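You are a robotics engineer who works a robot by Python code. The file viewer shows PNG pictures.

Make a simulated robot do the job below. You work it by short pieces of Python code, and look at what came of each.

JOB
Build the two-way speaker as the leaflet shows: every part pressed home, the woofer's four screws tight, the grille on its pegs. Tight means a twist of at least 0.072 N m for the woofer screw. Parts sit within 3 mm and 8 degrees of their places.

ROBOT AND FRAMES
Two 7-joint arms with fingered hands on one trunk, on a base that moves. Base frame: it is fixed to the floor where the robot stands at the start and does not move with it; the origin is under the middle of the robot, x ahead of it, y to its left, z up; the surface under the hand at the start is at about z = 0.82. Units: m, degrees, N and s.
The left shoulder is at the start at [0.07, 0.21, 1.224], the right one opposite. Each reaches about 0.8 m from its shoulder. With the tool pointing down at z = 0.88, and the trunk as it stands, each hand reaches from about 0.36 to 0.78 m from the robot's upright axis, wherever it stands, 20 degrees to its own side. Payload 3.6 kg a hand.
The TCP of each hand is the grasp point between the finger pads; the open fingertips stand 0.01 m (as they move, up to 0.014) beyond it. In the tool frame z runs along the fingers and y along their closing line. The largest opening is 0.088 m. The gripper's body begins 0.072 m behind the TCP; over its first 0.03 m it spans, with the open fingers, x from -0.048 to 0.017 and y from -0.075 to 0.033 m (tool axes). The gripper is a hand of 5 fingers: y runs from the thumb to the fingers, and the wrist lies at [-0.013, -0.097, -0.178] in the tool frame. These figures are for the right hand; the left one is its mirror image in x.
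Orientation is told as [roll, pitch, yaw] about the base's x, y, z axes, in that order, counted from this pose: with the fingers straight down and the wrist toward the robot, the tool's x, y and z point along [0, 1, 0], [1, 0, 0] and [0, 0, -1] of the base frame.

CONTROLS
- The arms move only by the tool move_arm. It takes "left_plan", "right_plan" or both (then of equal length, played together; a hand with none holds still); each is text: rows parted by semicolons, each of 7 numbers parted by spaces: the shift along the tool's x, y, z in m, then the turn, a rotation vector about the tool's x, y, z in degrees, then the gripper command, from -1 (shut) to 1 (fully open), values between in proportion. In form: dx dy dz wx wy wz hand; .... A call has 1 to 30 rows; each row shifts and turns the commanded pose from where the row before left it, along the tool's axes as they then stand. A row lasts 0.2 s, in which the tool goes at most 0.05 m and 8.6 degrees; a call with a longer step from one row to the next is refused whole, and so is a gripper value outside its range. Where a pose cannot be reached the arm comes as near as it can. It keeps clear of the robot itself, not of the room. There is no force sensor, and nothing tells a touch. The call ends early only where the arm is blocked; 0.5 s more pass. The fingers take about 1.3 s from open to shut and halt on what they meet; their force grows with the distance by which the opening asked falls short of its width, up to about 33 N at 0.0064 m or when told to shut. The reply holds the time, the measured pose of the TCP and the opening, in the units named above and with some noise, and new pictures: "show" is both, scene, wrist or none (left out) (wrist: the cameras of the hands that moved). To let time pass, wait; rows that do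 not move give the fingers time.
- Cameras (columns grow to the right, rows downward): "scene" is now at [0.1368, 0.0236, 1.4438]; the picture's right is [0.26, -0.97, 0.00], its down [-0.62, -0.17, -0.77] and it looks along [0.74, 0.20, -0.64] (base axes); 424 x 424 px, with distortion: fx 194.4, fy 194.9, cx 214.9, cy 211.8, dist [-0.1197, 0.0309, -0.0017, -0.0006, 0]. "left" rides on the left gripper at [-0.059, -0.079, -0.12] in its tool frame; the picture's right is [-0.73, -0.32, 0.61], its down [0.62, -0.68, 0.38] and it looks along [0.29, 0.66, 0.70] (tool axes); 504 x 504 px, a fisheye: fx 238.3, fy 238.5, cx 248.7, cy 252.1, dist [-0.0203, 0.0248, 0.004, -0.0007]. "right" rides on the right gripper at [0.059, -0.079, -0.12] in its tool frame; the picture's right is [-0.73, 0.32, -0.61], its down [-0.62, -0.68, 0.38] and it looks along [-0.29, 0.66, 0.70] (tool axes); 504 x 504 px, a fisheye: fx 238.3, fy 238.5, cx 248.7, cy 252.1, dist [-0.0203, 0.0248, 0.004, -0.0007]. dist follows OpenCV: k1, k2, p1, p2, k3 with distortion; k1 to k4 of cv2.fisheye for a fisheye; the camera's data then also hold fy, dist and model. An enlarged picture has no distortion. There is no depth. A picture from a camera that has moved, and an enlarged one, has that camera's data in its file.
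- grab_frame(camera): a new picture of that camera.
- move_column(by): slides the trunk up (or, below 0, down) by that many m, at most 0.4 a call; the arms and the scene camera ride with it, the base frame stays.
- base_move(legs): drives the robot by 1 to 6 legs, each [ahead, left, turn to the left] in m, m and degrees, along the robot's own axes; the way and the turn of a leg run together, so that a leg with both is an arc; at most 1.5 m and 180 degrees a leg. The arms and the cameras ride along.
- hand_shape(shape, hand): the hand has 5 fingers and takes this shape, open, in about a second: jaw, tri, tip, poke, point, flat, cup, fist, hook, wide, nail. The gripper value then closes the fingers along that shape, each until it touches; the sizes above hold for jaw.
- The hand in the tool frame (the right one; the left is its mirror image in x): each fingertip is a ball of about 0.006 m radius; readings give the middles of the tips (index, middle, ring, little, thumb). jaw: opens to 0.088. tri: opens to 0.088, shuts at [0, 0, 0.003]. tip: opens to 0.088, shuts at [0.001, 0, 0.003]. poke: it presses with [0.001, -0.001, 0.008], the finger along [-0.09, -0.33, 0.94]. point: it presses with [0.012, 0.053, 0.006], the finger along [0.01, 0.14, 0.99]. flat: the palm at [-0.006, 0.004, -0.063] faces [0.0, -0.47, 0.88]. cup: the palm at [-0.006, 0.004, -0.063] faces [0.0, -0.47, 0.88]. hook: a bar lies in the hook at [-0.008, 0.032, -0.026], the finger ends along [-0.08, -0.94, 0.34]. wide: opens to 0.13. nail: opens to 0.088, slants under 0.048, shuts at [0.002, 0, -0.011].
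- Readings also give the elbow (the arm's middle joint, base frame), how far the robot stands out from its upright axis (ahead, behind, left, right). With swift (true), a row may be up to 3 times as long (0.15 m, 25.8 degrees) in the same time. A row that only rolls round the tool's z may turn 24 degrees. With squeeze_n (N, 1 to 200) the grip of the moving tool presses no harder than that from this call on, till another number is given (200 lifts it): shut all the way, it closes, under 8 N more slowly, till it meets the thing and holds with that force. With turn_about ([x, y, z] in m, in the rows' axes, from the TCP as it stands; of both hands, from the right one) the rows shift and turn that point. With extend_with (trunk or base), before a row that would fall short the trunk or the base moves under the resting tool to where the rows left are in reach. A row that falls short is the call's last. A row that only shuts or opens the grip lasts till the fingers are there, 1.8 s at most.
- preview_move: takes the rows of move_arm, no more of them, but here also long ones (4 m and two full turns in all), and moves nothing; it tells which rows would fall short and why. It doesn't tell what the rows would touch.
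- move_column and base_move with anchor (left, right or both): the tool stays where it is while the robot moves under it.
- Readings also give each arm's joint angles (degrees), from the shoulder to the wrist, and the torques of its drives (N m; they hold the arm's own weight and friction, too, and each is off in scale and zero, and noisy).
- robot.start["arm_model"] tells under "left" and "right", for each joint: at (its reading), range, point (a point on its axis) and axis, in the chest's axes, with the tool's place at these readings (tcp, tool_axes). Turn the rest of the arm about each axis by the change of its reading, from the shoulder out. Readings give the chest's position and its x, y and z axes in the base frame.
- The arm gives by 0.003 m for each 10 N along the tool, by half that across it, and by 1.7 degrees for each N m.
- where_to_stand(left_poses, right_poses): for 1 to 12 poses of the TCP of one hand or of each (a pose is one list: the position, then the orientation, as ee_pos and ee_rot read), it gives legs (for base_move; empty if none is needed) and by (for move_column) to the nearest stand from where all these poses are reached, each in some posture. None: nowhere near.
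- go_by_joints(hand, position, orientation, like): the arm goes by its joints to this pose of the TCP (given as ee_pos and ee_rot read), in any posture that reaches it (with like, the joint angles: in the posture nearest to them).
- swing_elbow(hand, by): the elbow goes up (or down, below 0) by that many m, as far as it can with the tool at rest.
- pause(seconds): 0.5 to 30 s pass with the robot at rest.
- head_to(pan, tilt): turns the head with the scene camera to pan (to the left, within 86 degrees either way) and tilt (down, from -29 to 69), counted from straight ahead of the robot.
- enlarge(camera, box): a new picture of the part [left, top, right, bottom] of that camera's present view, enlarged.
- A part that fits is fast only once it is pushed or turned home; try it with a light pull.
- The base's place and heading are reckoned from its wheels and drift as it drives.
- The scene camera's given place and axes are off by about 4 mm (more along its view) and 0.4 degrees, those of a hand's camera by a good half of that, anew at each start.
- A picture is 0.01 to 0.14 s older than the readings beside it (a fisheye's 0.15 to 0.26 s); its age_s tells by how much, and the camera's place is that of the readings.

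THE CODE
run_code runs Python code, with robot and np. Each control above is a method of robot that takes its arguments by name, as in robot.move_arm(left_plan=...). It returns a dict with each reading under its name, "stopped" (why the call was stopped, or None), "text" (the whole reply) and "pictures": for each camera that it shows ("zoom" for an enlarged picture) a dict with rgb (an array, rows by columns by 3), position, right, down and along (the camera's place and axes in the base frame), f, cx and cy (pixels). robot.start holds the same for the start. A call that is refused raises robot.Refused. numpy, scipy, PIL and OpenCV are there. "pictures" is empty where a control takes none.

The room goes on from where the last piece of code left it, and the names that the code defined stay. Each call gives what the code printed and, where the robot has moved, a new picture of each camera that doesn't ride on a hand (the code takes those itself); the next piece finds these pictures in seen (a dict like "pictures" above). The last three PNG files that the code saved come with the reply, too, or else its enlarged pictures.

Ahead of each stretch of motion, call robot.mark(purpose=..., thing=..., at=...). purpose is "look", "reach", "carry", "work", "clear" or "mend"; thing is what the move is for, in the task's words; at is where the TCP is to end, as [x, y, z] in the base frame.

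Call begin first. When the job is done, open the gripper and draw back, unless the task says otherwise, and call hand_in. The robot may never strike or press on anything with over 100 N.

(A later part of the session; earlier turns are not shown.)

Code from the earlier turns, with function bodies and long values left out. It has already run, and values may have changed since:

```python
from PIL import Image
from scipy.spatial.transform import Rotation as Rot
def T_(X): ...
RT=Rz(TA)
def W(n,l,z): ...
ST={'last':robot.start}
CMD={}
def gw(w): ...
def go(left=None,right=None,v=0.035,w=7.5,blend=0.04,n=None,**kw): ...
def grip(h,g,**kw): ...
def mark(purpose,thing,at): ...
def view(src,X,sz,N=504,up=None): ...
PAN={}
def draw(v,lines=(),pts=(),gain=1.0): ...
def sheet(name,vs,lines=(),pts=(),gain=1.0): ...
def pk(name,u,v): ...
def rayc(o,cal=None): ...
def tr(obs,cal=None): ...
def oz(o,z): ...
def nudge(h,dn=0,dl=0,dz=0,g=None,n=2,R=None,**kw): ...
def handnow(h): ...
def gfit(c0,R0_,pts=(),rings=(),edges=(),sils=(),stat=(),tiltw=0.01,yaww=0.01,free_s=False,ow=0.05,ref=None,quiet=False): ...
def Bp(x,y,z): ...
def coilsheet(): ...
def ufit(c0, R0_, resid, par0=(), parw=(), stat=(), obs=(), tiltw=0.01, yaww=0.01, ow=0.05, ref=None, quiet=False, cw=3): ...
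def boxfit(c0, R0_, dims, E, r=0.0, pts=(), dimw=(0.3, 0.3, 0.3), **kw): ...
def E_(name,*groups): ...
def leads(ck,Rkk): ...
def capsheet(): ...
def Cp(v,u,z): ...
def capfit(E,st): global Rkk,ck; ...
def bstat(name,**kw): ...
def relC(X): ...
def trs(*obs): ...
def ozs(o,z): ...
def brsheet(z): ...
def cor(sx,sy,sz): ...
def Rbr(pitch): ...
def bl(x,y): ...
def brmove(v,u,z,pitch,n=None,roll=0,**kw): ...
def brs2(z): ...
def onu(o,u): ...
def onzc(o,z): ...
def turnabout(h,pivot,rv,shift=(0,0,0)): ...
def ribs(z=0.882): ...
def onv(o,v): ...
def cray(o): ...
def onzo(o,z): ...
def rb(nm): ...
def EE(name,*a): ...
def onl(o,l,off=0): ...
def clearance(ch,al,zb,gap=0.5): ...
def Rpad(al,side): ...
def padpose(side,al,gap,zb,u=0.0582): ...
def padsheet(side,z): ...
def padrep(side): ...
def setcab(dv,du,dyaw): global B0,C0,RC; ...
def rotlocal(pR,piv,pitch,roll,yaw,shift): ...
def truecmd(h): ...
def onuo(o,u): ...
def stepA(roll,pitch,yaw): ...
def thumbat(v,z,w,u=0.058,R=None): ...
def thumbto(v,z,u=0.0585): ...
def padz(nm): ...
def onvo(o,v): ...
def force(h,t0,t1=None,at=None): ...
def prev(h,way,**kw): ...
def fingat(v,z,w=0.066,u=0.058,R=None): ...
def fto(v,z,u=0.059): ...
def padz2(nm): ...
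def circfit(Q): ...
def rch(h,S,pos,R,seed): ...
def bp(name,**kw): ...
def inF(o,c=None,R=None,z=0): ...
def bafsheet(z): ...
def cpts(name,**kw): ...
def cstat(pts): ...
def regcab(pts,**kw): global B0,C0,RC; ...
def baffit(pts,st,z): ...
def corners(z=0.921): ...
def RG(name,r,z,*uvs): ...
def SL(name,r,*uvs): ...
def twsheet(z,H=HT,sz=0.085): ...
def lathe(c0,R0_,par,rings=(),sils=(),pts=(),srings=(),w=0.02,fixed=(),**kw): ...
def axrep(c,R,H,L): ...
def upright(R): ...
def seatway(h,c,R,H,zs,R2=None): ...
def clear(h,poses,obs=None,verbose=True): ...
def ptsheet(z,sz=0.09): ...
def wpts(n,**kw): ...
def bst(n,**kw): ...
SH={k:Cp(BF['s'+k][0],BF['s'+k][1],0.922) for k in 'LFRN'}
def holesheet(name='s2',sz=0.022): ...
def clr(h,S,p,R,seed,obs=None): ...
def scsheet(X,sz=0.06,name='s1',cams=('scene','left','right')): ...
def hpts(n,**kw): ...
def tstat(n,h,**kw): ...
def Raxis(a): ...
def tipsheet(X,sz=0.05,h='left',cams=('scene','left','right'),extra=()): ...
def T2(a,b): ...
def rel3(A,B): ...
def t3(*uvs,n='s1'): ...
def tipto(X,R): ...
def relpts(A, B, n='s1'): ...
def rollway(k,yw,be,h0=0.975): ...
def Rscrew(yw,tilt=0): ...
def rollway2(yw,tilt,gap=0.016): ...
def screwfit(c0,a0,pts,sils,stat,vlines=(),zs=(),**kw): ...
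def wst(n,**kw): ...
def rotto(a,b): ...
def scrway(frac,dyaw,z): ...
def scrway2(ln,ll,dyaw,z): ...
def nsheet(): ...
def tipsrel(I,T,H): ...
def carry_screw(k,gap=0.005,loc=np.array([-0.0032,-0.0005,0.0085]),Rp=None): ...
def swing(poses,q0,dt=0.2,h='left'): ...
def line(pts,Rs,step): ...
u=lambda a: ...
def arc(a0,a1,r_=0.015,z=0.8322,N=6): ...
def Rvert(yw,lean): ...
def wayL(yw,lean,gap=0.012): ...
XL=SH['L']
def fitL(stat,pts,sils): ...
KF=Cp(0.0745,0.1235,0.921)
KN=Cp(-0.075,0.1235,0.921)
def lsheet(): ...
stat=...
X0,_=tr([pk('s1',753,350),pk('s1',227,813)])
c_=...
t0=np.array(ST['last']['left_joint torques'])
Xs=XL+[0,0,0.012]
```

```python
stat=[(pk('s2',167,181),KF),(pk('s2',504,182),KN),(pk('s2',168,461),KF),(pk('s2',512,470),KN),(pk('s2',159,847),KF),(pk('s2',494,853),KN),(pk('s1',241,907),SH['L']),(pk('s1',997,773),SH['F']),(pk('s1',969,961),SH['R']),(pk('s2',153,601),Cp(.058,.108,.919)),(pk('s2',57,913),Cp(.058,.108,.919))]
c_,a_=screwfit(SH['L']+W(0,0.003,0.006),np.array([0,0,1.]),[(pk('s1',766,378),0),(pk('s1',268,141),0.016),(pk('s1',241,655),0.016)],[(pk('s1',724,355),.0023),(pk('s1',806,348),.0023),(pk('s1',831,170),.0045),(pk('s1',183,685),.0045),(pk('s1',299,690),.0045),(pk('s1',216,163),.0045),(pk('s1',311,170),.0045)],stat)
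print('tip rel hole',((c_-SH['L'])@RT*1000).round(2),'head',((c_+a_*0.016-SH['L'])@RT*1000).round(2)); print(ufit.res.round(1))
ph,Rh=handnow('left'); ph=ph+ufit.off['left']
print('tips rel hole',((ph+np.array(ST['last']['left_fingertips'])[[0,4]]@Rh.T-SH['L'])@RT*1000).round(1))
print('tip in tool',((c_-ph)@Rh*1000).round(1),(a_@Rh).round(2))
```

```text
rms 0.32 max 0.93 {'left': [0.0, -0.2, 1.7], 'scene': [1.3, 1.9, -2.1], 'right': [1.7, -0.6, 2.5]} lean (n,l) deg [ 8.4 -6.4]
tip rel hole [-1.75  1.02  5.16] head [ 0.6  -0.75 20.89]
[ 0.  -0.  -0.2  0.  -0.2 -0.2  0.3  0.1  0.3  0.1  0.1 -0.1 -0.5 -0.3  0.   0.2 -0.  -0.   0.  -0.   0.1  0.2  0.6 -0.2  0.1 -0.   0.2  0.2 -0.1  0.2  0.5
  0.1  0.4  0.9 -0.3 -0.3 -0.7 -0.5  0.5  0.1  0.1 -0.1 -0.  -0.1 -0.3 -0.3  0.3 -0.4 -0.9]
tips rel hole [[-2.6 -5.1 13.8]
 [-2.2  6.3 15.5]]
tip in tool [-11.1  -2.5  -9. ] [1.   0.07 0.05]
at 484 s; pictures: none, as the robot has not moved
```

```python
p,R=CMD['left']; tipc=p+(c_-ph)
for a in (-3,-6):
    Q=Rot.from_rotvec(np.radians(a)*RT[:,0]).as_matrix(); print(a,prev('left',[(tipc+Q@(p-tipc),Q@R,None),(tipc+Q@(p-tipc)-[0,0,0.008],Q@R,None)]))
print(ST['last']['text'].split('left joints allow')[1][:60])
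sheet('s3',[view('left',c_-ufit.off['left']+a_*0.002,0.012),view('left',c_-ufit.off['left']+a_*0.014,0.014),view('right',c_-ufit.off['right']+a_*0.014,0.02),view('scene',c_-ufit.off['scene']+a_*0.014,0.02)],gain=1.5)
```

```text
-3 every row is in reach
-6 every row is in reach
 a turn about the tool's z of: [30.0, -30.0]
trunk travel le
at 484 s; pictures: scene, s3.png
```

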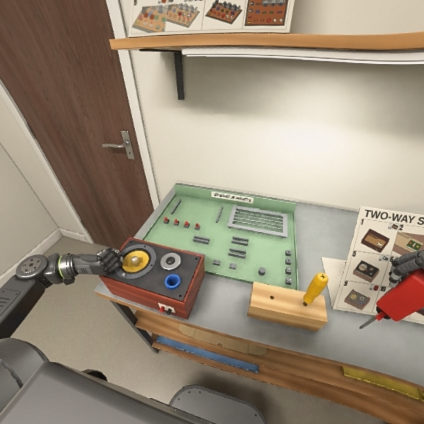

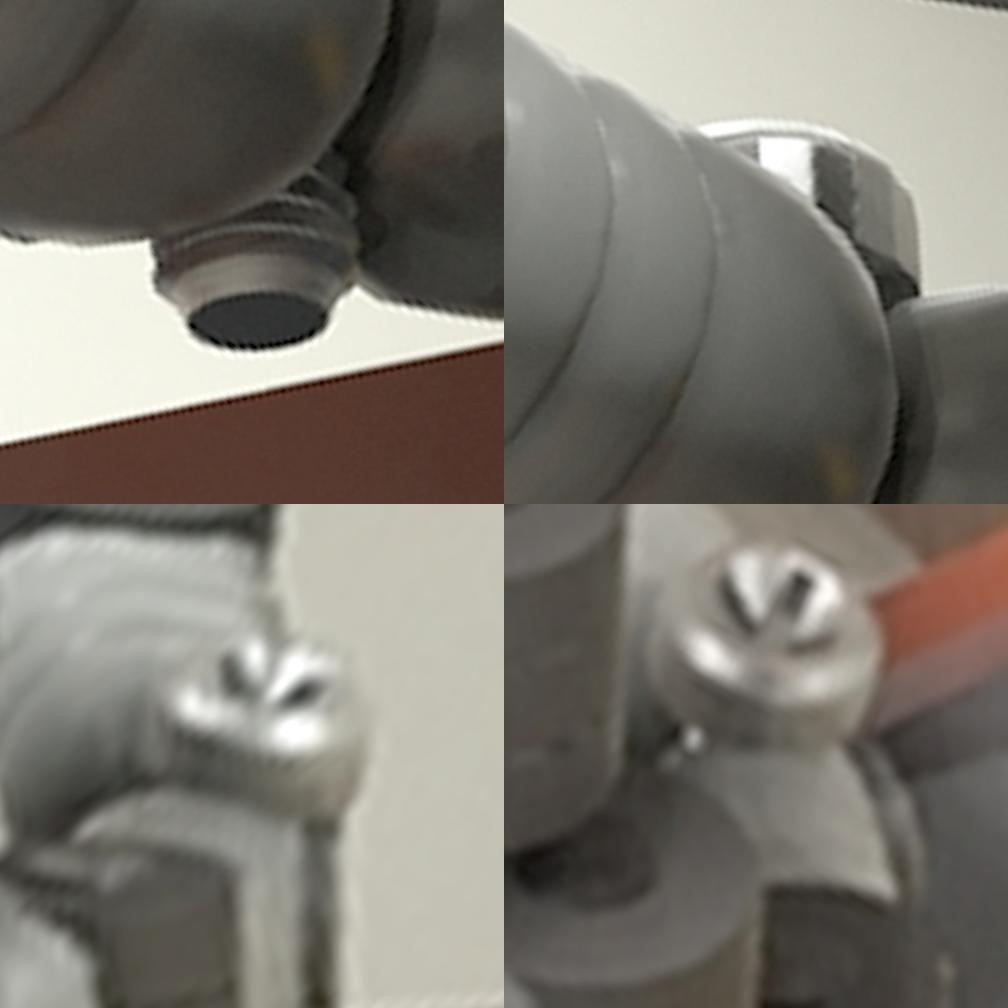

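```python
AXL=a_@Rh   # screw axis in tool
Q=Rot.from_rotvec(np.radians(-6)*RT[:,0]).as_matrix()
mark('mend','woofer screw',p+[0,0,-0.008])
r=go(left=[(tipc+Q@(p-tipc)+W(0.00175,-0.001,-0.0025),Q@R,None)],n=5)
def lsheet():
    Xs=XL+[0,0,0.011]
    sheet('s1',[view('scene',Xs,0.03),view('left',Xs,0.03),view('right',Xs-[0,0,0.003],0.03),view('scene',XL+[0,0,0.0],0.16)],gain=1.5)
    sheet('s2',[view('left',KF,0.04,336),view('left',KN,0.04,336),view('scene',KF,0.04,336),view('scene',KN,0.04,336),view('right',KF,0.04,336),view('right',KN,0.04,336)],gain=1.4)
lsheet(); print(r['left_fingertips'])
```

```text
left T [0.4854 0.3232 0.9325] err mm [-0.5  1.1 -1.1] deg [ 0.1 -0.2 -0.1] w 0.0001 q [ 146  137 -146  106  140  -64 -171] elb [0.06 0.38 0.97]
[[-0.003, 0.0045, -0.0113], [0.0066, -0.0022, -0.0456], [0.0204, -0.0052, -0.0513], [0.0311, -0.0046, -0.0579], [-0.001, -0.0075, -0.012]]
at 485 s; pictures: scene, s1.png, s2.png
```

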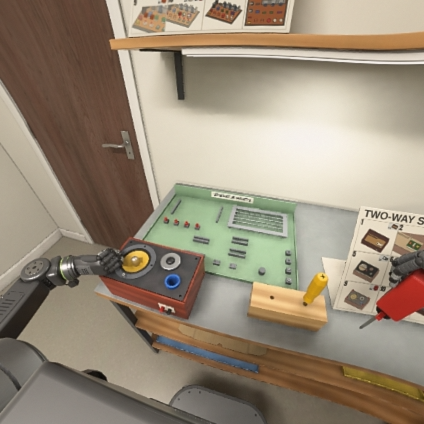

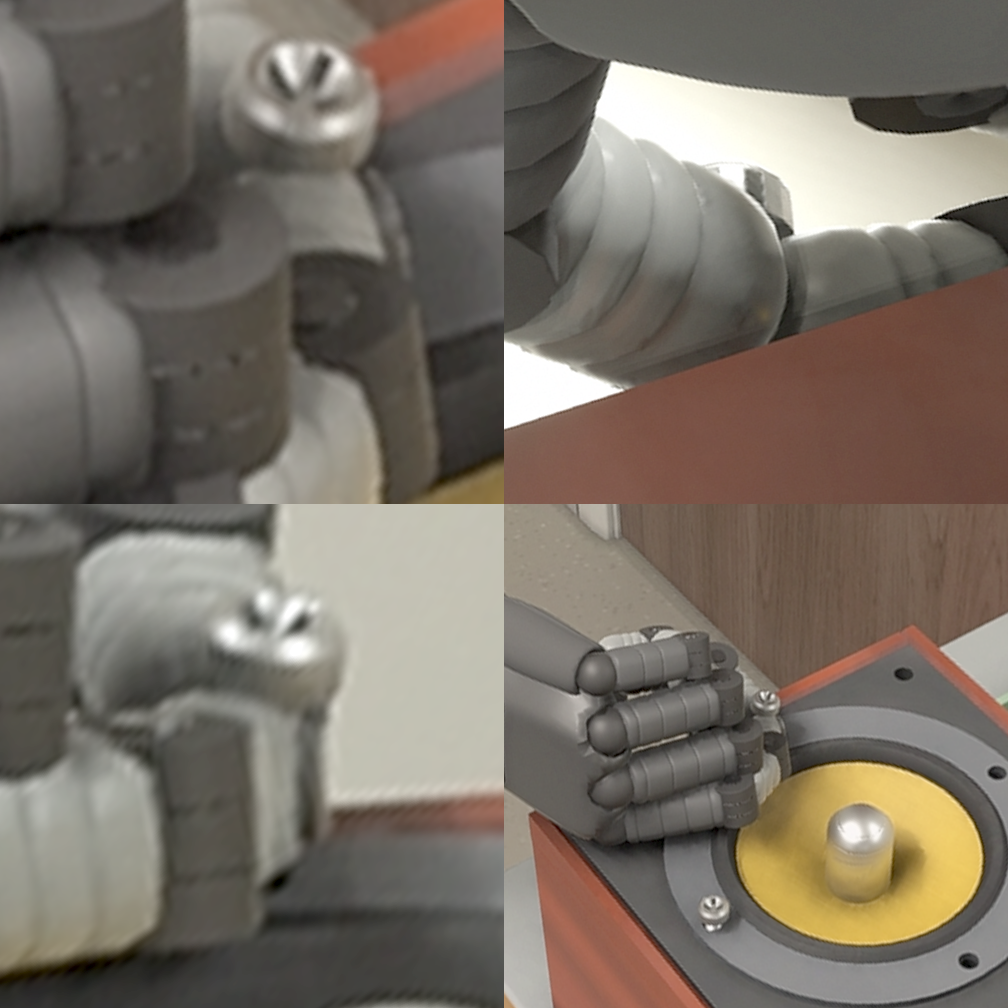

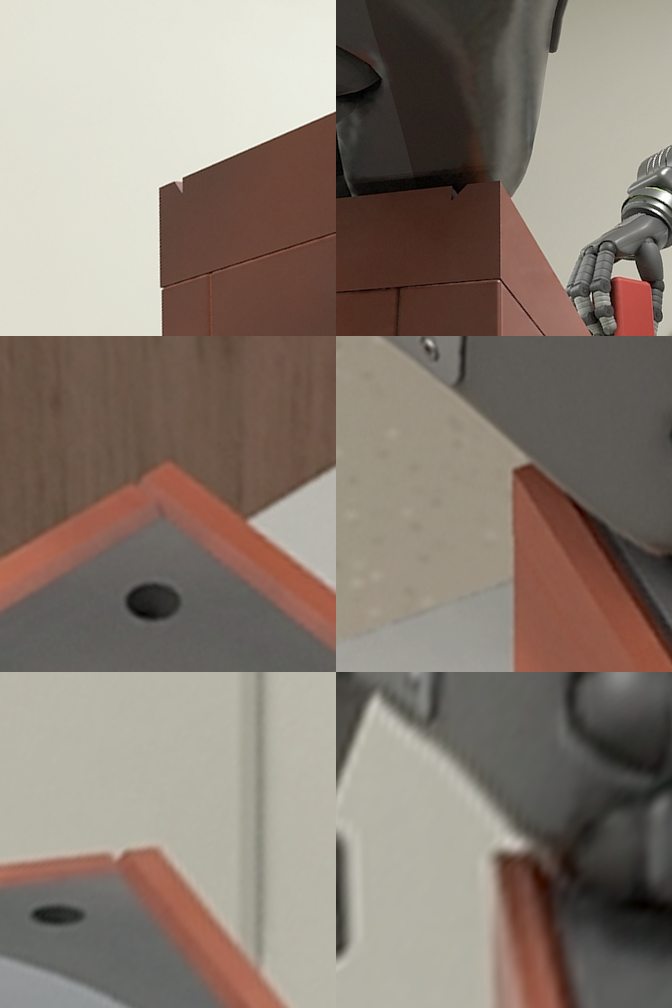

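```python
def headfit(c0,ax,pts,sils,stat):
    def resid(c,R,p,rf):
        out=[]
        for o,zz in pts:
            cc_,d=rf(o); v=c+ax*zz-cc_; out+=list(v-d*(v@d))
        for o,r_ in sils:
            cc_,d=rf(o); m=np.cross(ax,d); m/=np.linalg.norm(m); out.append(abs((c-cc_)@m)-r_)
        return out
    c,R=ufit(c0,RT,resid,np.zeros(0),[],stat=stat,obs=[t[0] for t in list(pts)+list(sils)],tiltw=1,yaww=1,quiet=True,ow=0.1)
    print('rms %.2f'%np.sqrt((ufit.res**2).mean()),{k:(o@RT*1000).round(1).tolist() for k,o in ufit.off.items()},ufit.res[:3*len(pts)+len(sils)].round(1)); return c
a2=Q@a_; print(np.degrees(np.arcsin((a2@RT)[:2])))
stat=[(pk('s2',160,187),KF),(pk('s2',500,181),KN),(pk('s2',168,461),KF),(pk('s2',513,470),KN),(pk('s2',160,848),KF),(pk('s2',496,852),KN),(pk('s1',997,773),SH['F']),(pk('s1',969,961),SH['R']),(pk('s2',153,601),Cp(.058,.108,.919)),(pk('s2',58,914),Cp(.058,.108,.919))]
c2=headfit(SH['L']+[0,0,0.002],a2,[(pk('s1',308,72),0.016),(pk('s1',284,612),0.016)],[(pk('s1',225,110),.0045),(pk('s1',380,115),.0045),(pk('s1',209,655),.0045),(pk('s1',347,660),.0045),(pk('s1',792,213),.0045)],stat)
print('tip rel hole',((c2-SH['L'])@RT*1000).round(2),'head',((c2+a2*0.016-SH['L'])@RT*1000).round(2))
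o=pk('s1',287,879); cc_,d=rayc(o); cc_=cc_+ufit.off['right']; print('hole far edge', ((cc_+d*(0.922-cc_[2])/d[2]-SH['L'])@RT*1000).round(1))
sheet('s3',[view('right',SH['L']+[0,0,0.003],0.02),view('left',c2-ufit.off['left']+a_*0.014,0.014),view('right',c2-ufit.off['right']+a_*0.014,0.02),view('scene',c2-ufit.off['scene']+a_*0.014,0.02)],gain=2)
```

```text
[ 8.4494 -0.4154]
rms 0.29 {'scene': [1.2, 1.7, -1.9], 'right': [1.6, -0.6, 2.7], 'left': [-0.2, -1.0, 2.4]} [ 0.  -0.1 -0.1  0.   0.   0.1  0.1  0.  -0.5 -0.4  0.1]
tip rel hole [ 0.57 -0.27  2.22] head [ 2.93 -0.39 18.04]
hole far edge [3.4 1.4 0. ]
at 485 s; pictures: s3.png
```

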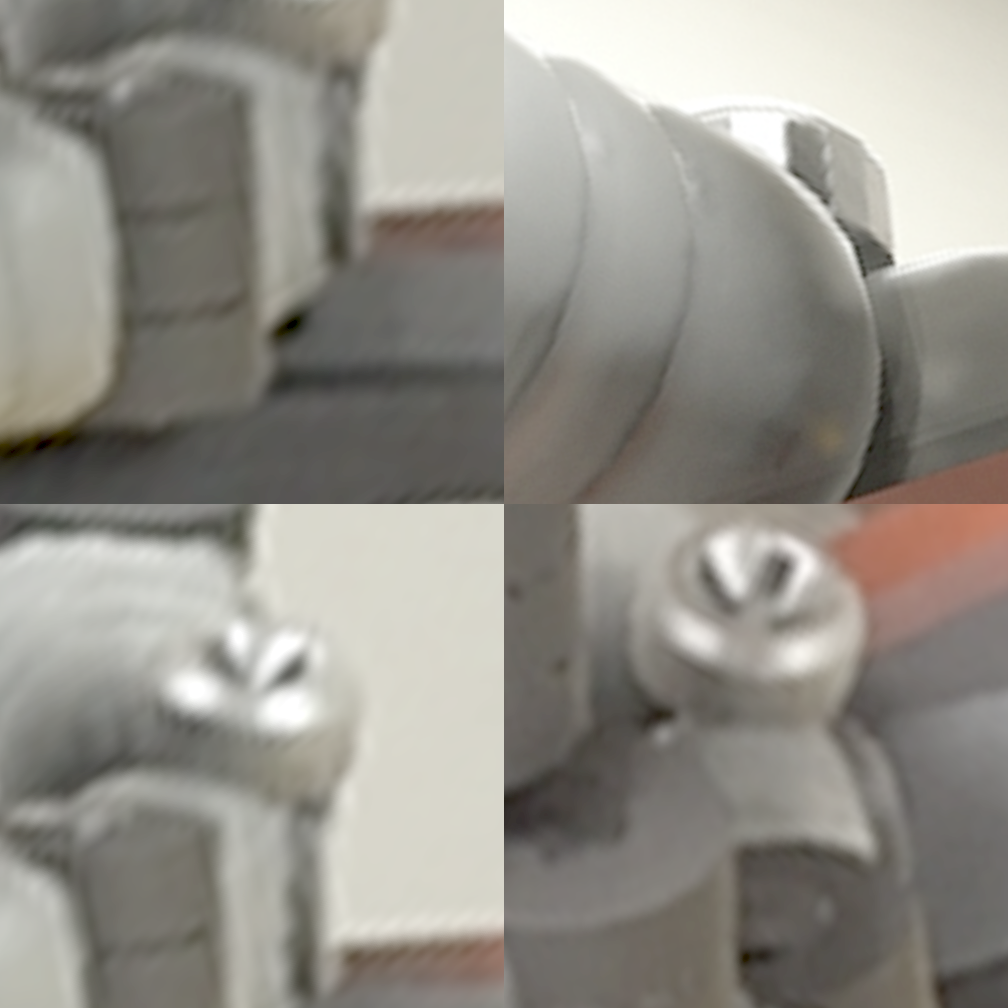

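```python
t0=np.array(ST['last']['left_joint torques'])
r=nudge('left',-0.0003,0,-0.004,n=6)
print(force('left',t0),r['left_fingertips']); lsheet()
```

```text
left T [0.4843 0.323  0.9309] err mm [-1.3  0.8  1.3] deg [ 0.1 -0.2 -0. ] w 0.0001 q [ 146  137 -147  105  140  -65 -171] elb [0.06 0.38 0.96]
(array([ 1. ,  0.4, -4.1]), array([-0.45,  0.17,  0.03,  0.19, -0.03,  0.02, -0.09])) [[-0.0035, 0.0026, -0.0105], [0.0066, -0.0015, -0.0474], [0.0206, -0.0039, -0.0537], [0.0294, -0.0053, -0.0563], [-0.0025, -0.0075, -0.0121]]
at 487 s; pictures: scene, s1.png, s2.png
```

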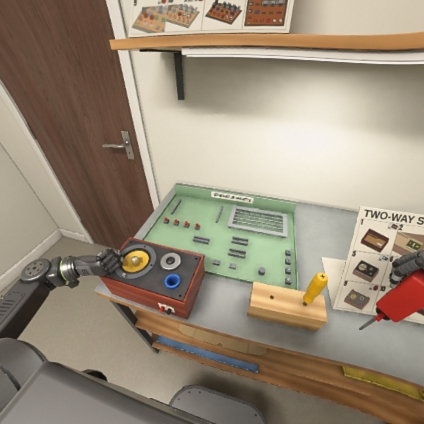

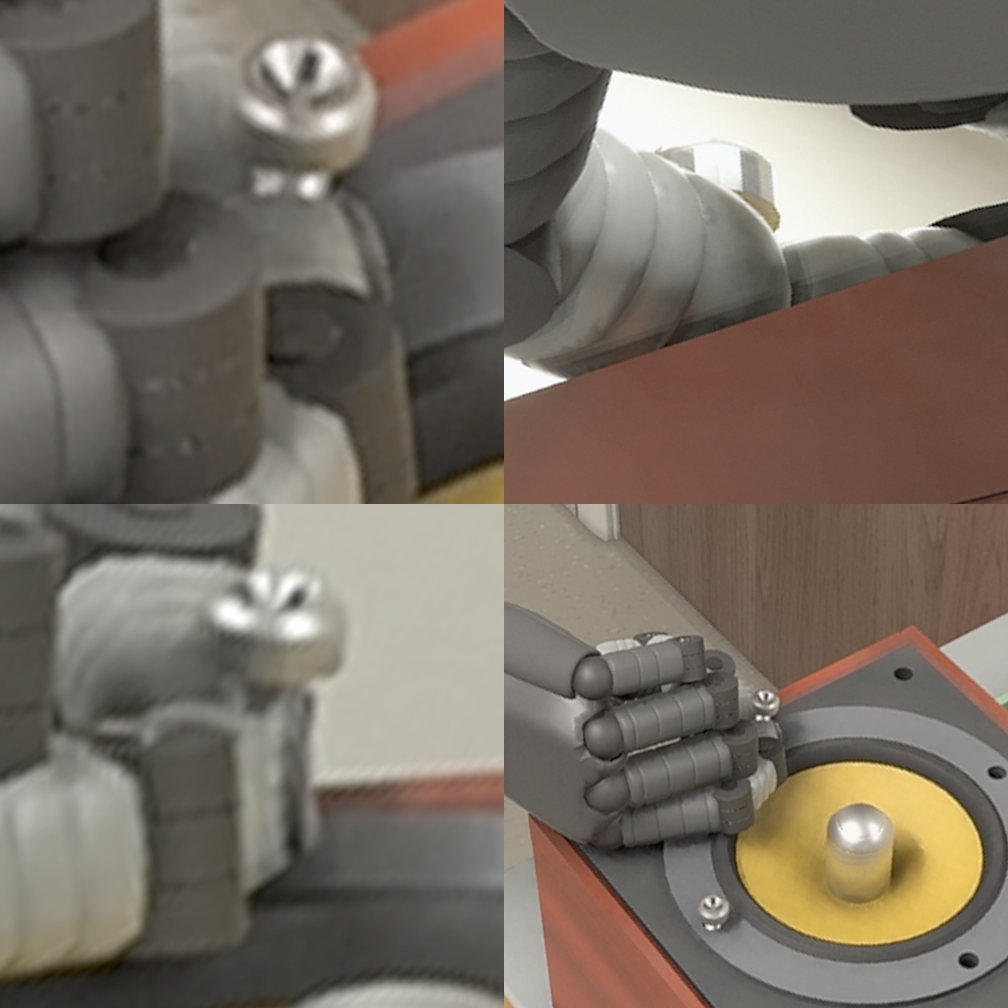

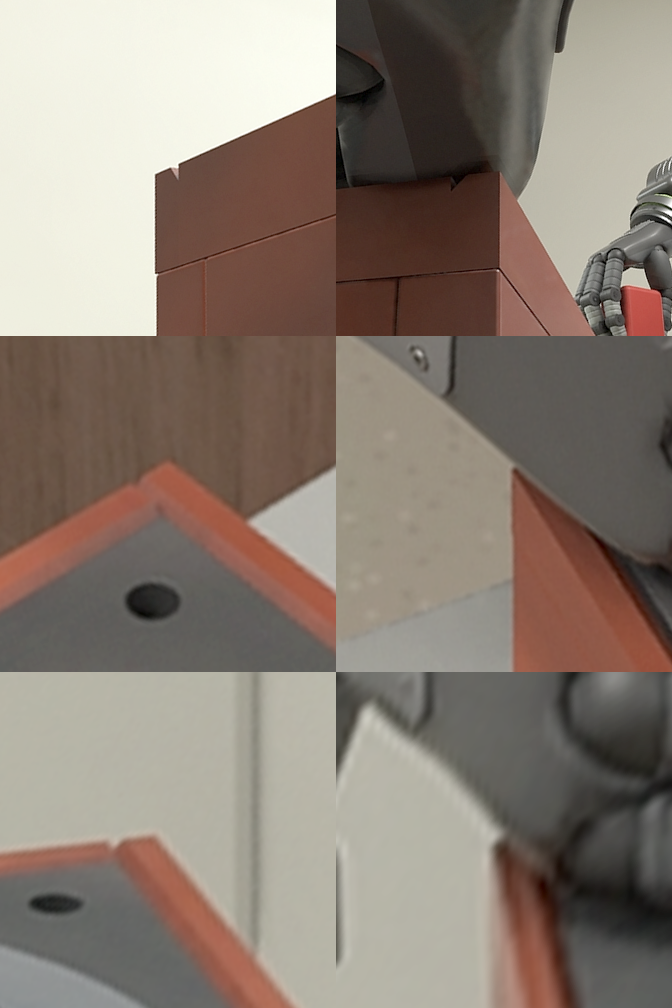

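```python
stat=[(pk('s2',155,173),KF),(pk('s2',499,172),KN),(pk('s2',168,461),KF),(pk('s2',513,470),KN),(pk('s2',157,836),KF),(pk('s2',496,842),KN),(pk('s1',997,773),SH['F']),(pk('s1',969,961),SH['R']),(pk('s2',153,601),Cp(.058,.108,.919)),(pk('s2',55,903),Cp(.058,.108,.919))]
c2=headfit(SH['L']+[0,0,0.002],a2,[(pk('s1',308,68),0.016),(pk('s1',284,592),0.016)],[(pk('s1',238,110),.0045),(pk('s1',378,112),.0045),(pk('s1',209,625),.0045),(pk('s1',348,640),.0045),(pk('s1',774,185),.0045)],stat)
print('tip rel hole',((c2-SH['L'])@RT*1000).round(2),'head',((c2+a2*0.016-SH['L'])@RT*1000).round(2))
off=dict(ufit.off); HT2=c2+a2*0.016
circ=lambda c,r,ax: c+r*(np.outer(np.cos(np.linspace(0,2*np.pi,40)),np.cross(ax,RT[:,0])/np.linalg.norm(np.cross(ax,RT[:,0])))+np.outer(np.sin(np.linspace(0,2*np.pi,40)),np.cross(ax,np.cross(ax,RT[:,0]))/np.linalg.norm(np.cross(ax,RT[:,0]))))
vs=[view('left',HT2-off['left'],0.016),view('right',HT2-off['right']-[0,0,0.008],0.04),view('scene',HT2-off['scene']-[0,0,0.004],0.024),view('right',Cp(0,0.055,0.925)-off['right'],0.14)]
sheet('s3',vs,gain=1.8)
```

```text
rms 0.31 {'scene': [1.2, 1.7, -1.8], 'right': [1.6, -1.8, 1.8], 'left': [-0.3, -1.5, 1.1]} [ 0.2 -0.2 -0.1  0.1  0.   0.1 -0.6 -0.3 -0.3 -0.3  0. ]
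tip rel hole [0.99 0.07 1.97] head [ 3.34 -0.04 17.8 ]
at 487 s; pictures: s3.png
```

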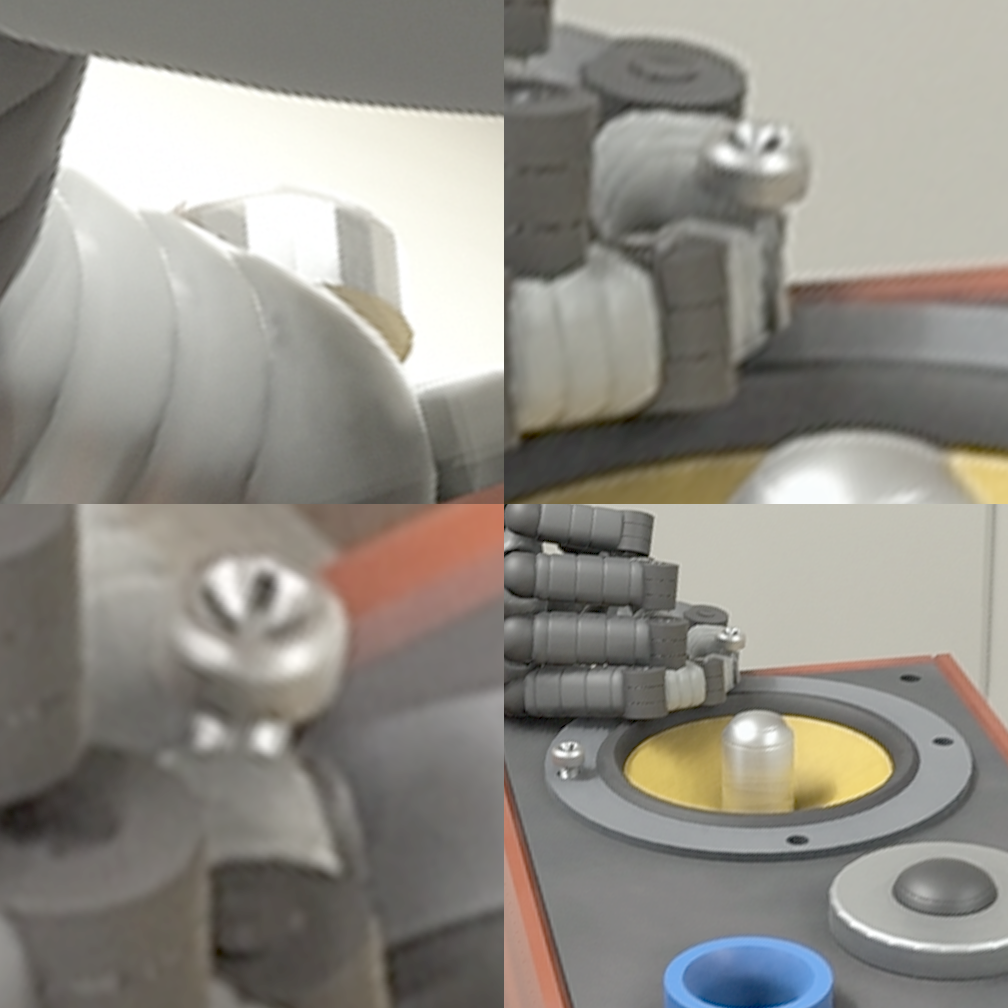

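```python
H1=SH['N']+[0,0,0.009]
vs=[]
for X_ in (HT2,H1,SH['F'],SH['R']):
    for c__ in ('scene','right'): vs.append(view(c__,X_-off[c__],0.016,336))
im=Image.new('RGB',(336*4,672))
for i,v_ in enumerate(vs): im.paste(draw(v_,[],[],1.5),((i%4)*336,(i//4)*336))
im.save('s3.png'); PAN['s3']=(vs,336,4)
```

```text
at 487 s; pictures: s3.png
```

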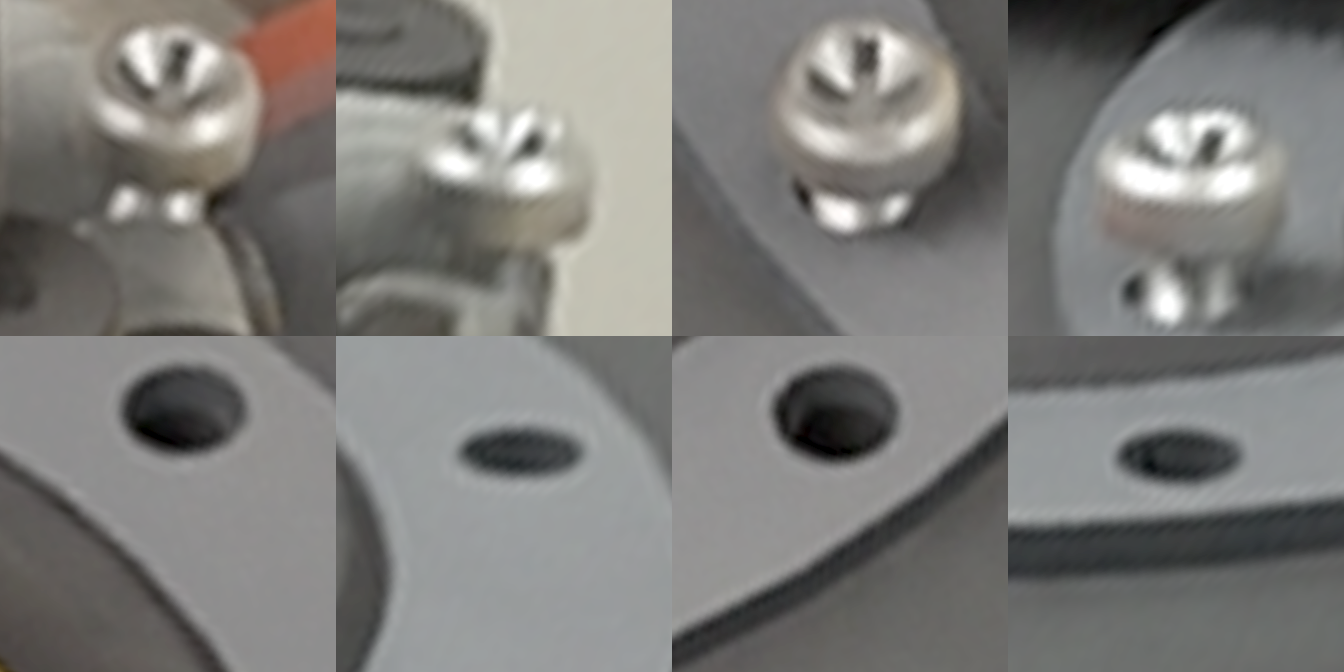

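```python
P_={}
for k,(a,b) in dict(h2=((170,62),(511,130)),h1=((866,62),(1198,137)),F=((184,410),(521,452)),R=((835,413),(1180,455)),N=((854,190),(1182,293))).items():
    X_,e_=tr([pk('s3',*a),pk('s3',*b)]); P_[k]=relC(X_); print(k,P_[k],e_)
Lh=P_['N']+P_['F']-P_['R']; print('L from symmetry',Lh,'head2 rel',P_['h2']-Lh, 'head1 rel N',P_['h1']-P_['N'])
for k,(a,b) in dict(F=((184,410),(521,452)),R=((835,413),(1180,455)),N=((854,190),(1182,293))).items(): print(k,relC(oz(pk('s3',*a),0.922)),relC(oz(pk('s3',*b),0.922)))
```

```text
h2 [  2.1 108.5 939.3] [1.1 1.1]
h1 [-53.5  54.9 930.7] [1.1 1.1]
F [ 51.1  52.5 923.5] [1. 1.]
R [ -2.1   0.5 923.3] [0.9 0.9]
N [-54.6  53.9 922.9] [0.9 0.9]
L from symmetry [ -1.4 105.9 923.1] head2 rel [ 3.5  2.6 16.2] head1 rel N [1.1 1.  7.8]
F [ 53.2  53.8 922. ] [ 50.9  54.5 922. ]
R [ -0.4   1.5 922. ] [ -2.5   2.1 922. ]
N [-53.3  54.9 922. ] [-55.3  54.8 922. ]
at 487 s; pictures: none, as the robot has not moved
```

```python
def Loff(hs,hr,Fs,Fr,Rs,Rr,Ns,Nr,hz=0.0161,n='s3',zf=0.9228):
    out=[]
    for h_,F_,R_,N_ in ((hs,Fs,Rs,Ns),(hr,Fr,Rr,Nr)):
        f_=lambda uv,z: relC(oz(pk(n,*uv),z))
        L_=f_(N_,zf)+f_(F_,zf)-f_(R_,zf); out.append(f_(h_,zf+hz)-L_); print('L',L_,'head rel',out[-1].round(2))
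    return out
o_=Loff((170,62),(511,130),(184,410),(521,452),(835,413),(1180,455),(854,190),(1182,293))
print(relC(oz(pk('s3',866,62),0.9228+0.008)),relC(oz(pk('s3',1198,137),0.9228+0.008)))
```

```text
L [ -0.1 106.5 922.8] head rel [ 3.6  2.8 16.1]
L [ -2.3 105.4 922.8] head rel [ 3.3  2.5 16.1]
[-52.4  55.2 930.8] [-54.7  53.3 930.8]
at 487 s; pictures: none, as the robot has not moved
```

```python
p=CMD['left'][0]
r=go(left=[(p+W(0,0,0.002),None,None),(p+W(-0.0016,-0.0018,0.002),None,None)],n=5,blend=0.0008)
print(force('left',t0),r['left_fingertips'])
def hsheet(Xs=None):
    Xs=Xs or (HT2-[0,0,0.001],H1,SH['F'],SH['R']); vs=[]
    for X_ in Xs:
        for c__ in ('scene','right'): vs.append(view(c__,X_+[0,0,0.005 if c__=='scene' else 0.000],0.02,336))
    im=Image.new('RGB',(336*4,672))
    for i,v_ in enumerate(vs): im.paste(draw(v_,[],[],1.5),((i%4)*336,(i//4)*336))
    im.save('s3.png'); PAN['s3']=(vs,336,4)
hsheet(); sheet('s1',[view('left',XL+[0,0,0.013],0.03),view('right',XL+[0,0,0.008],0.04)],gain=1.7)
```

```text
left T [0.4826 0.321  0.9311] err mm [-1.4  0.6 -0.5] deg [ 0.1 -0.2 -0. ] w 0.0001 q [ 145  137 -146  106  140  -64 -171] elb [0.06 0.38 0.97]
(array([ 1.1, -1.4, -2.7]), array([ 0.09,  0.58, -0.13, -0.09,  0.01, -0.01, -0.08])) [[-0.0034, 0.0037, -0.0099], [0.0068, -0.0032, -0.0445], [0.0208, -0.0053, -0.0531], [0.0294, -0.0053, -0.0563], [-0.0027, -0.0082, -0.0112]]
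at 488 s; pictures: scene, s3.png, s1.png
```

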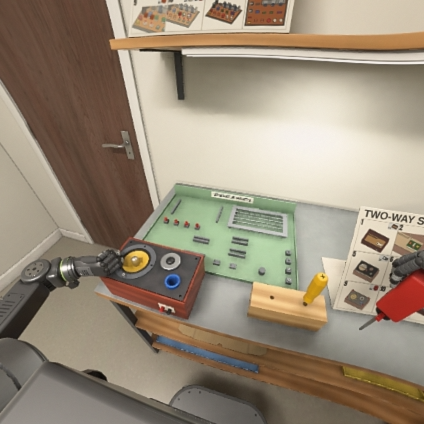

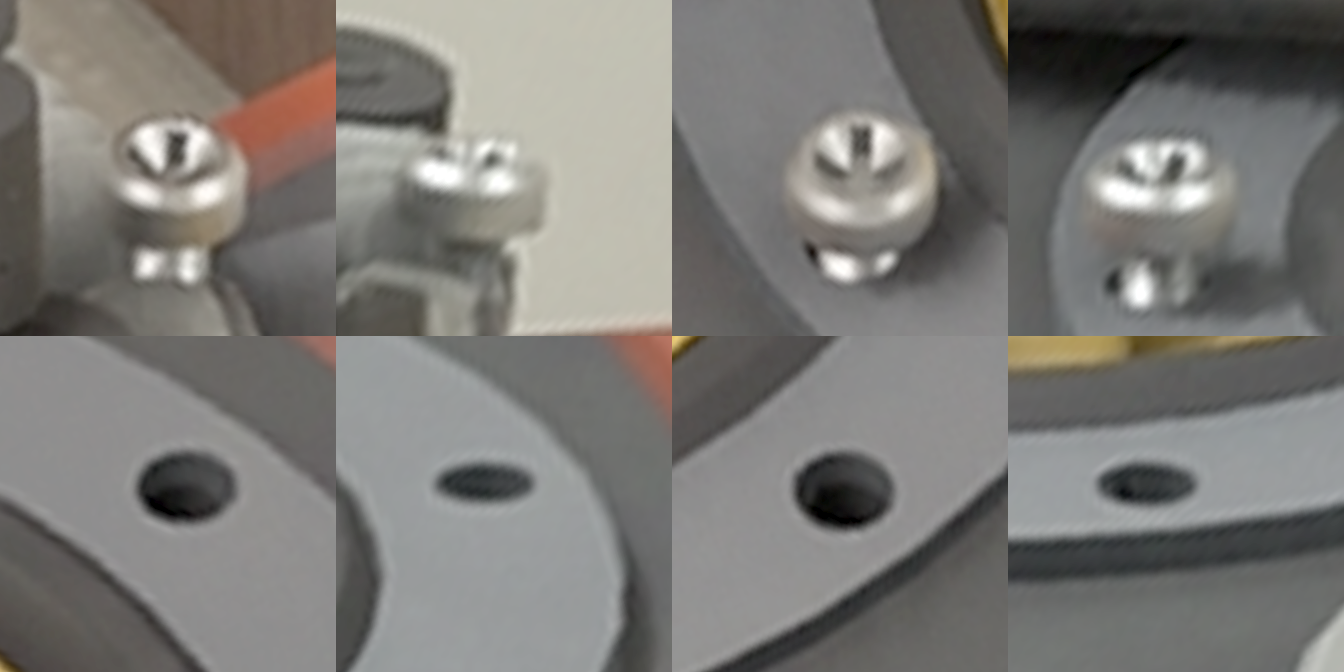

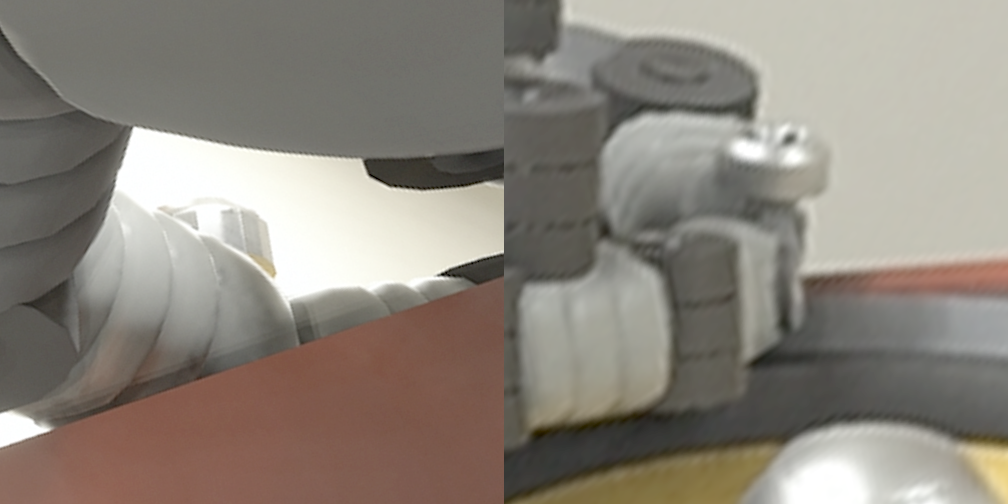

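```python
def Ltri(h2,h1,F,R_,n='s3'):
    P_={}
    for k,(a,b) in dict(h2=h2,h1=h1,F=F,R=R_).items():
        X_,e_=tr([pk(n,*a),pk(n,*b)]); P_[k]=relC(X_)
    Lh=P_['h1']-[0.8,0.5,7.8]+P_['F']-P_['R']; print(P_,'\nhead2 rel L',(P_['h2']-Lh).round(2))
Ltri(((170,150),(477,154)),((860,145),(1165,158)),((186,486),(484,482)),((844,490),(1147,483)))
```

```text
{'h2': array([  1.8, 108. , 938.6]), 'h1': array([-53.5,  54.7, 930.8]), 'F': array([ 51.3,  52.8, 923.3]), 'R': array([ -2. ,   0.5, 923.2])} 
head2 rel L [ 2.8  1.5 15.5]
at 488 s; pictures: none, as the robot has not moved
```

```python
p=CMD['left'][0]
r=go(left=[(p+W(-0.0010,-0.0004,-0.0003),None,None),(p+W(-0.0014,-0.0007,-0.003),None,None)],n=6,blend=0.0008)
print(force('left',t0),r['left_fingertips'])
hsheet(); sheet('s1',[view('left',XL+[0,0,0.013],0.03),view('right',XL+[0,0,0.008],0.04)],gain=1.7)
```

```text
left T [0.4827 0.3203 0.9322] err mm [0.  0.6 3.6] deg [-0.2  0.  -0. ] w 0.0001 q [ 145  137 -146  106  140  -65 -171] elb [0.06 0.38 0.97]
(array([ -1.9,  -0.3, -11.8]), array([-0.95, -0.16, -0.  ,  0.27, -0.09, -0.01, -0.28])) [[-0.0053, 0.0033, -0.0097], [0.0068, -0.0029, -0.0467], [0.0215, -0.0051, -0.0529], [0.0302, -0.0049, -0.0582], [-0.0043, -0.0061, -0.0108]]
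at 490 s; pictures: scene, s3.png, s1.png
```

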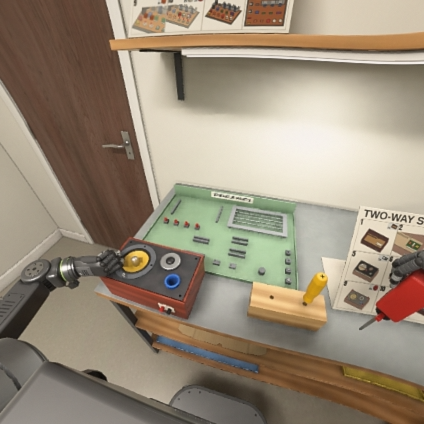

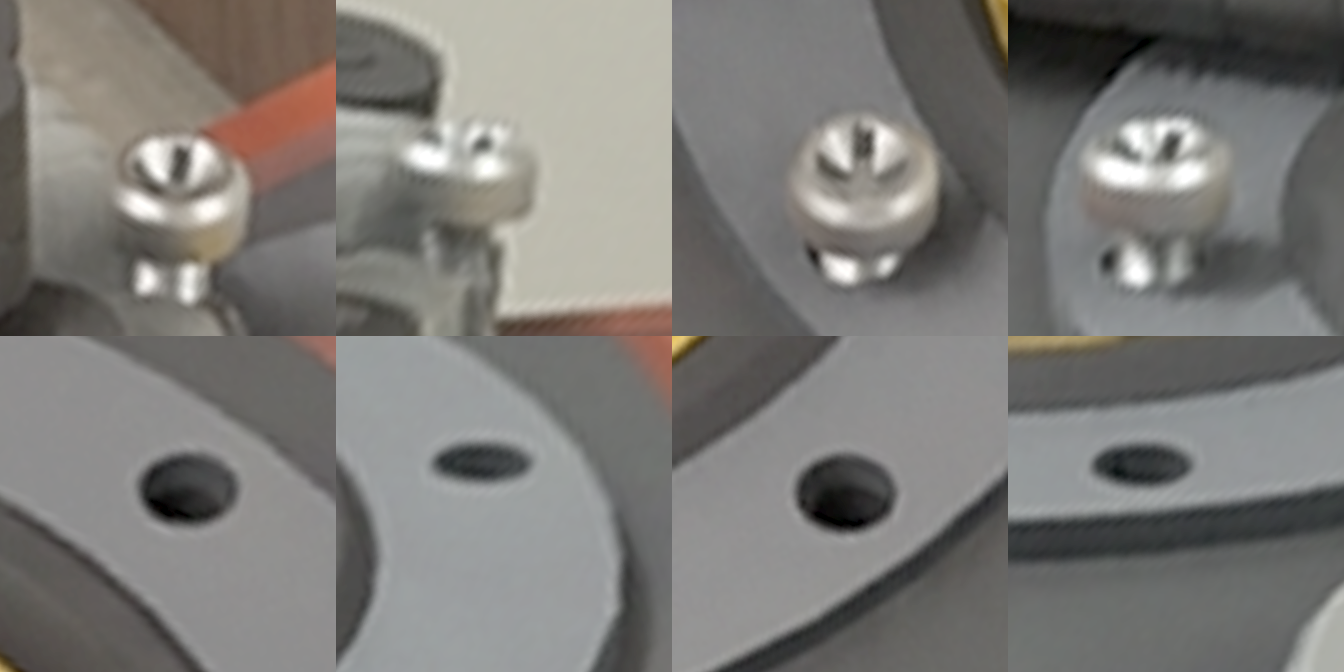

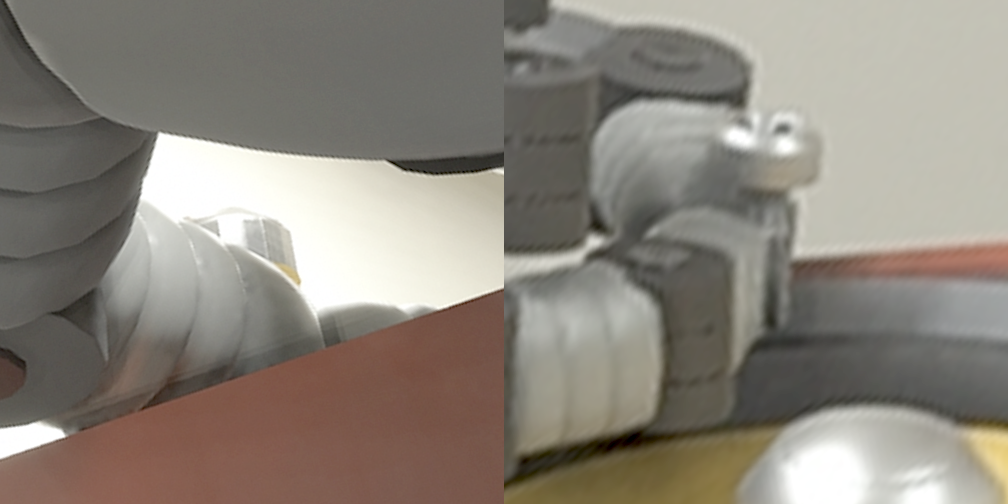

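```python
Ltri(((176,165),(470,135)),((863,147),(1160,137)),((188,489),(482,461)),((846,493),(1141,464)))
for at in ([0,0,0],[-0.01,0.02,-0.01],[-0.017,0.02,-0.07],[-0.017,0,-0.085],[-0.06,-0.08,-0.12]): print(at,force('left',t0,at=at))
sheet('s1',[view('left',KN,0.1),view('right',KN+W(0.03,-0.02,0),0.14),view('scene',KN+W(0.03,-0.02,0),0.14),view('right',XL+[0,0,0.008],0.07)],gain=1.7)
```

```text
{'h2': array([  0.5, 105.1, 940.8]), 'h1': array([-54.1,  53.2, 932.8]), 'F': array([ 50.5,  51.6, 925.1]), 'R': array([ -2.8,  -0.7, 925. ])} 
head2 rel L [ 2.1  0.1 15.7]
[0, 0, 0] (array([ -1.9,  -0.3, -11.8]), array([-0.95, -0.16, -0.  ,  0.27, -0.09, -0.01, -0.28]))
[-0.01, 0.02, -0.01] (array([ -2.1,  -0.4, -11.9]), array([-1.05, -0.01, -0.14,  0.1 ,  0.08,  0.06, -0.03]))
[-0.017, 0.02, -0.07] (array([ -3.8,  -0.4, -12.7]), array([-1.16, -0.46, -0.26, -0.13, -0.12,  0.23,  0.4 ]))
[-0.017, 0, -0.085] (array([ -4.3,  -0.2, -14.2]), array([-0.79, -1.02,  0.06,  0.27, -0.23,  0.2 ,  0.34]))
[-0.06, -0.08, -0.12] (array([ -3.1,   5.1, -16.1]), array([-0.74, -1.87, -0.57,  2.25, -0.93, -0.45, -0.06]))
at 490 s; pictures: s1.png
```

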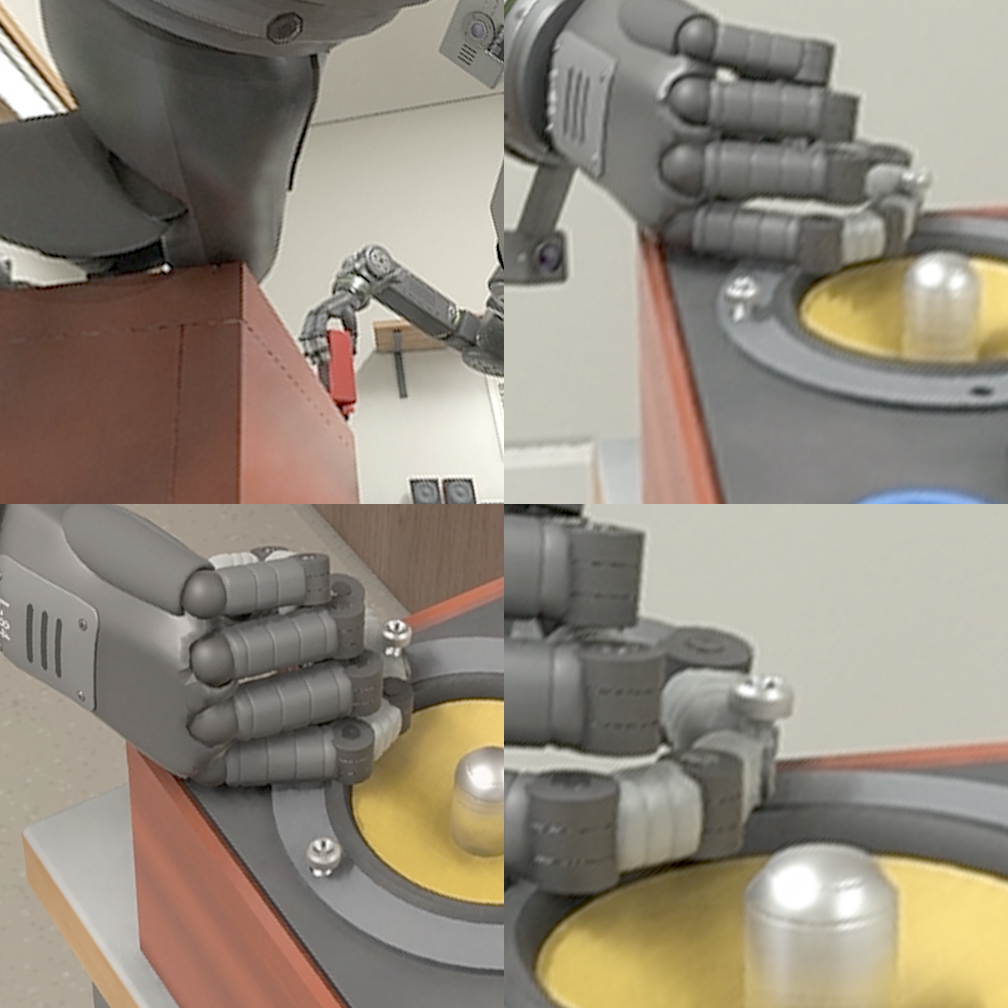

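```python
r=nudge('left',0,0.0006,0.0028,n=3); print(force('left',t0),r['left_fingertips'])
r=grip('left',gw(0.0036),squeeze_n=200); print(r['left_fingertips'])
hsheet(); sheet('s1',[view('left',XL+[0,0,0.013],0.03),view('right',XL+[0,0,0.008],0.04)],gain=1.7)
```

```text
left T [0.482  0.3203 0.9329] err mm [-0.7  0.1  1.5] deg [-0.2  0.1 -0. ] w 0.0001 q [ 145  137 -146  106  140  -65 -171] elb [0.06 0.38 0.97]
(array([-1.7,  1.1, -4.8]), array([-0.8 ,  0.2 ,  0.05,  0.32, -0.07,  0.02, -0.18])) [[-0.0053, 0.0033, -0.0097], [0.0068, -0.0029, -0.0467], [0.0215, -0.0051, -0.0529], [0.0302, -0.0049, -0.0582], [-0.0043, -0.0061, -0.0108]]
left T [0.4808 0.3217 0.9316] err mm [-1.8  1.4  0.2] deg [-0. -0. -0.] w 0.0022 q [ 145  138 -146  106  140  -65 -171] elb [0.06 0.38 0.96]
[[-0.0032, 0.0051, -0.0106], [0.0068, -0.0029, -0.0467], [0.0215, -0.0051, -0.0529], [0.0302, -0.0049, -0.0582], [-0.0035, -0.0094, -0.01]]
at 492 s; pictures: scene, s3.png, s1.png
```

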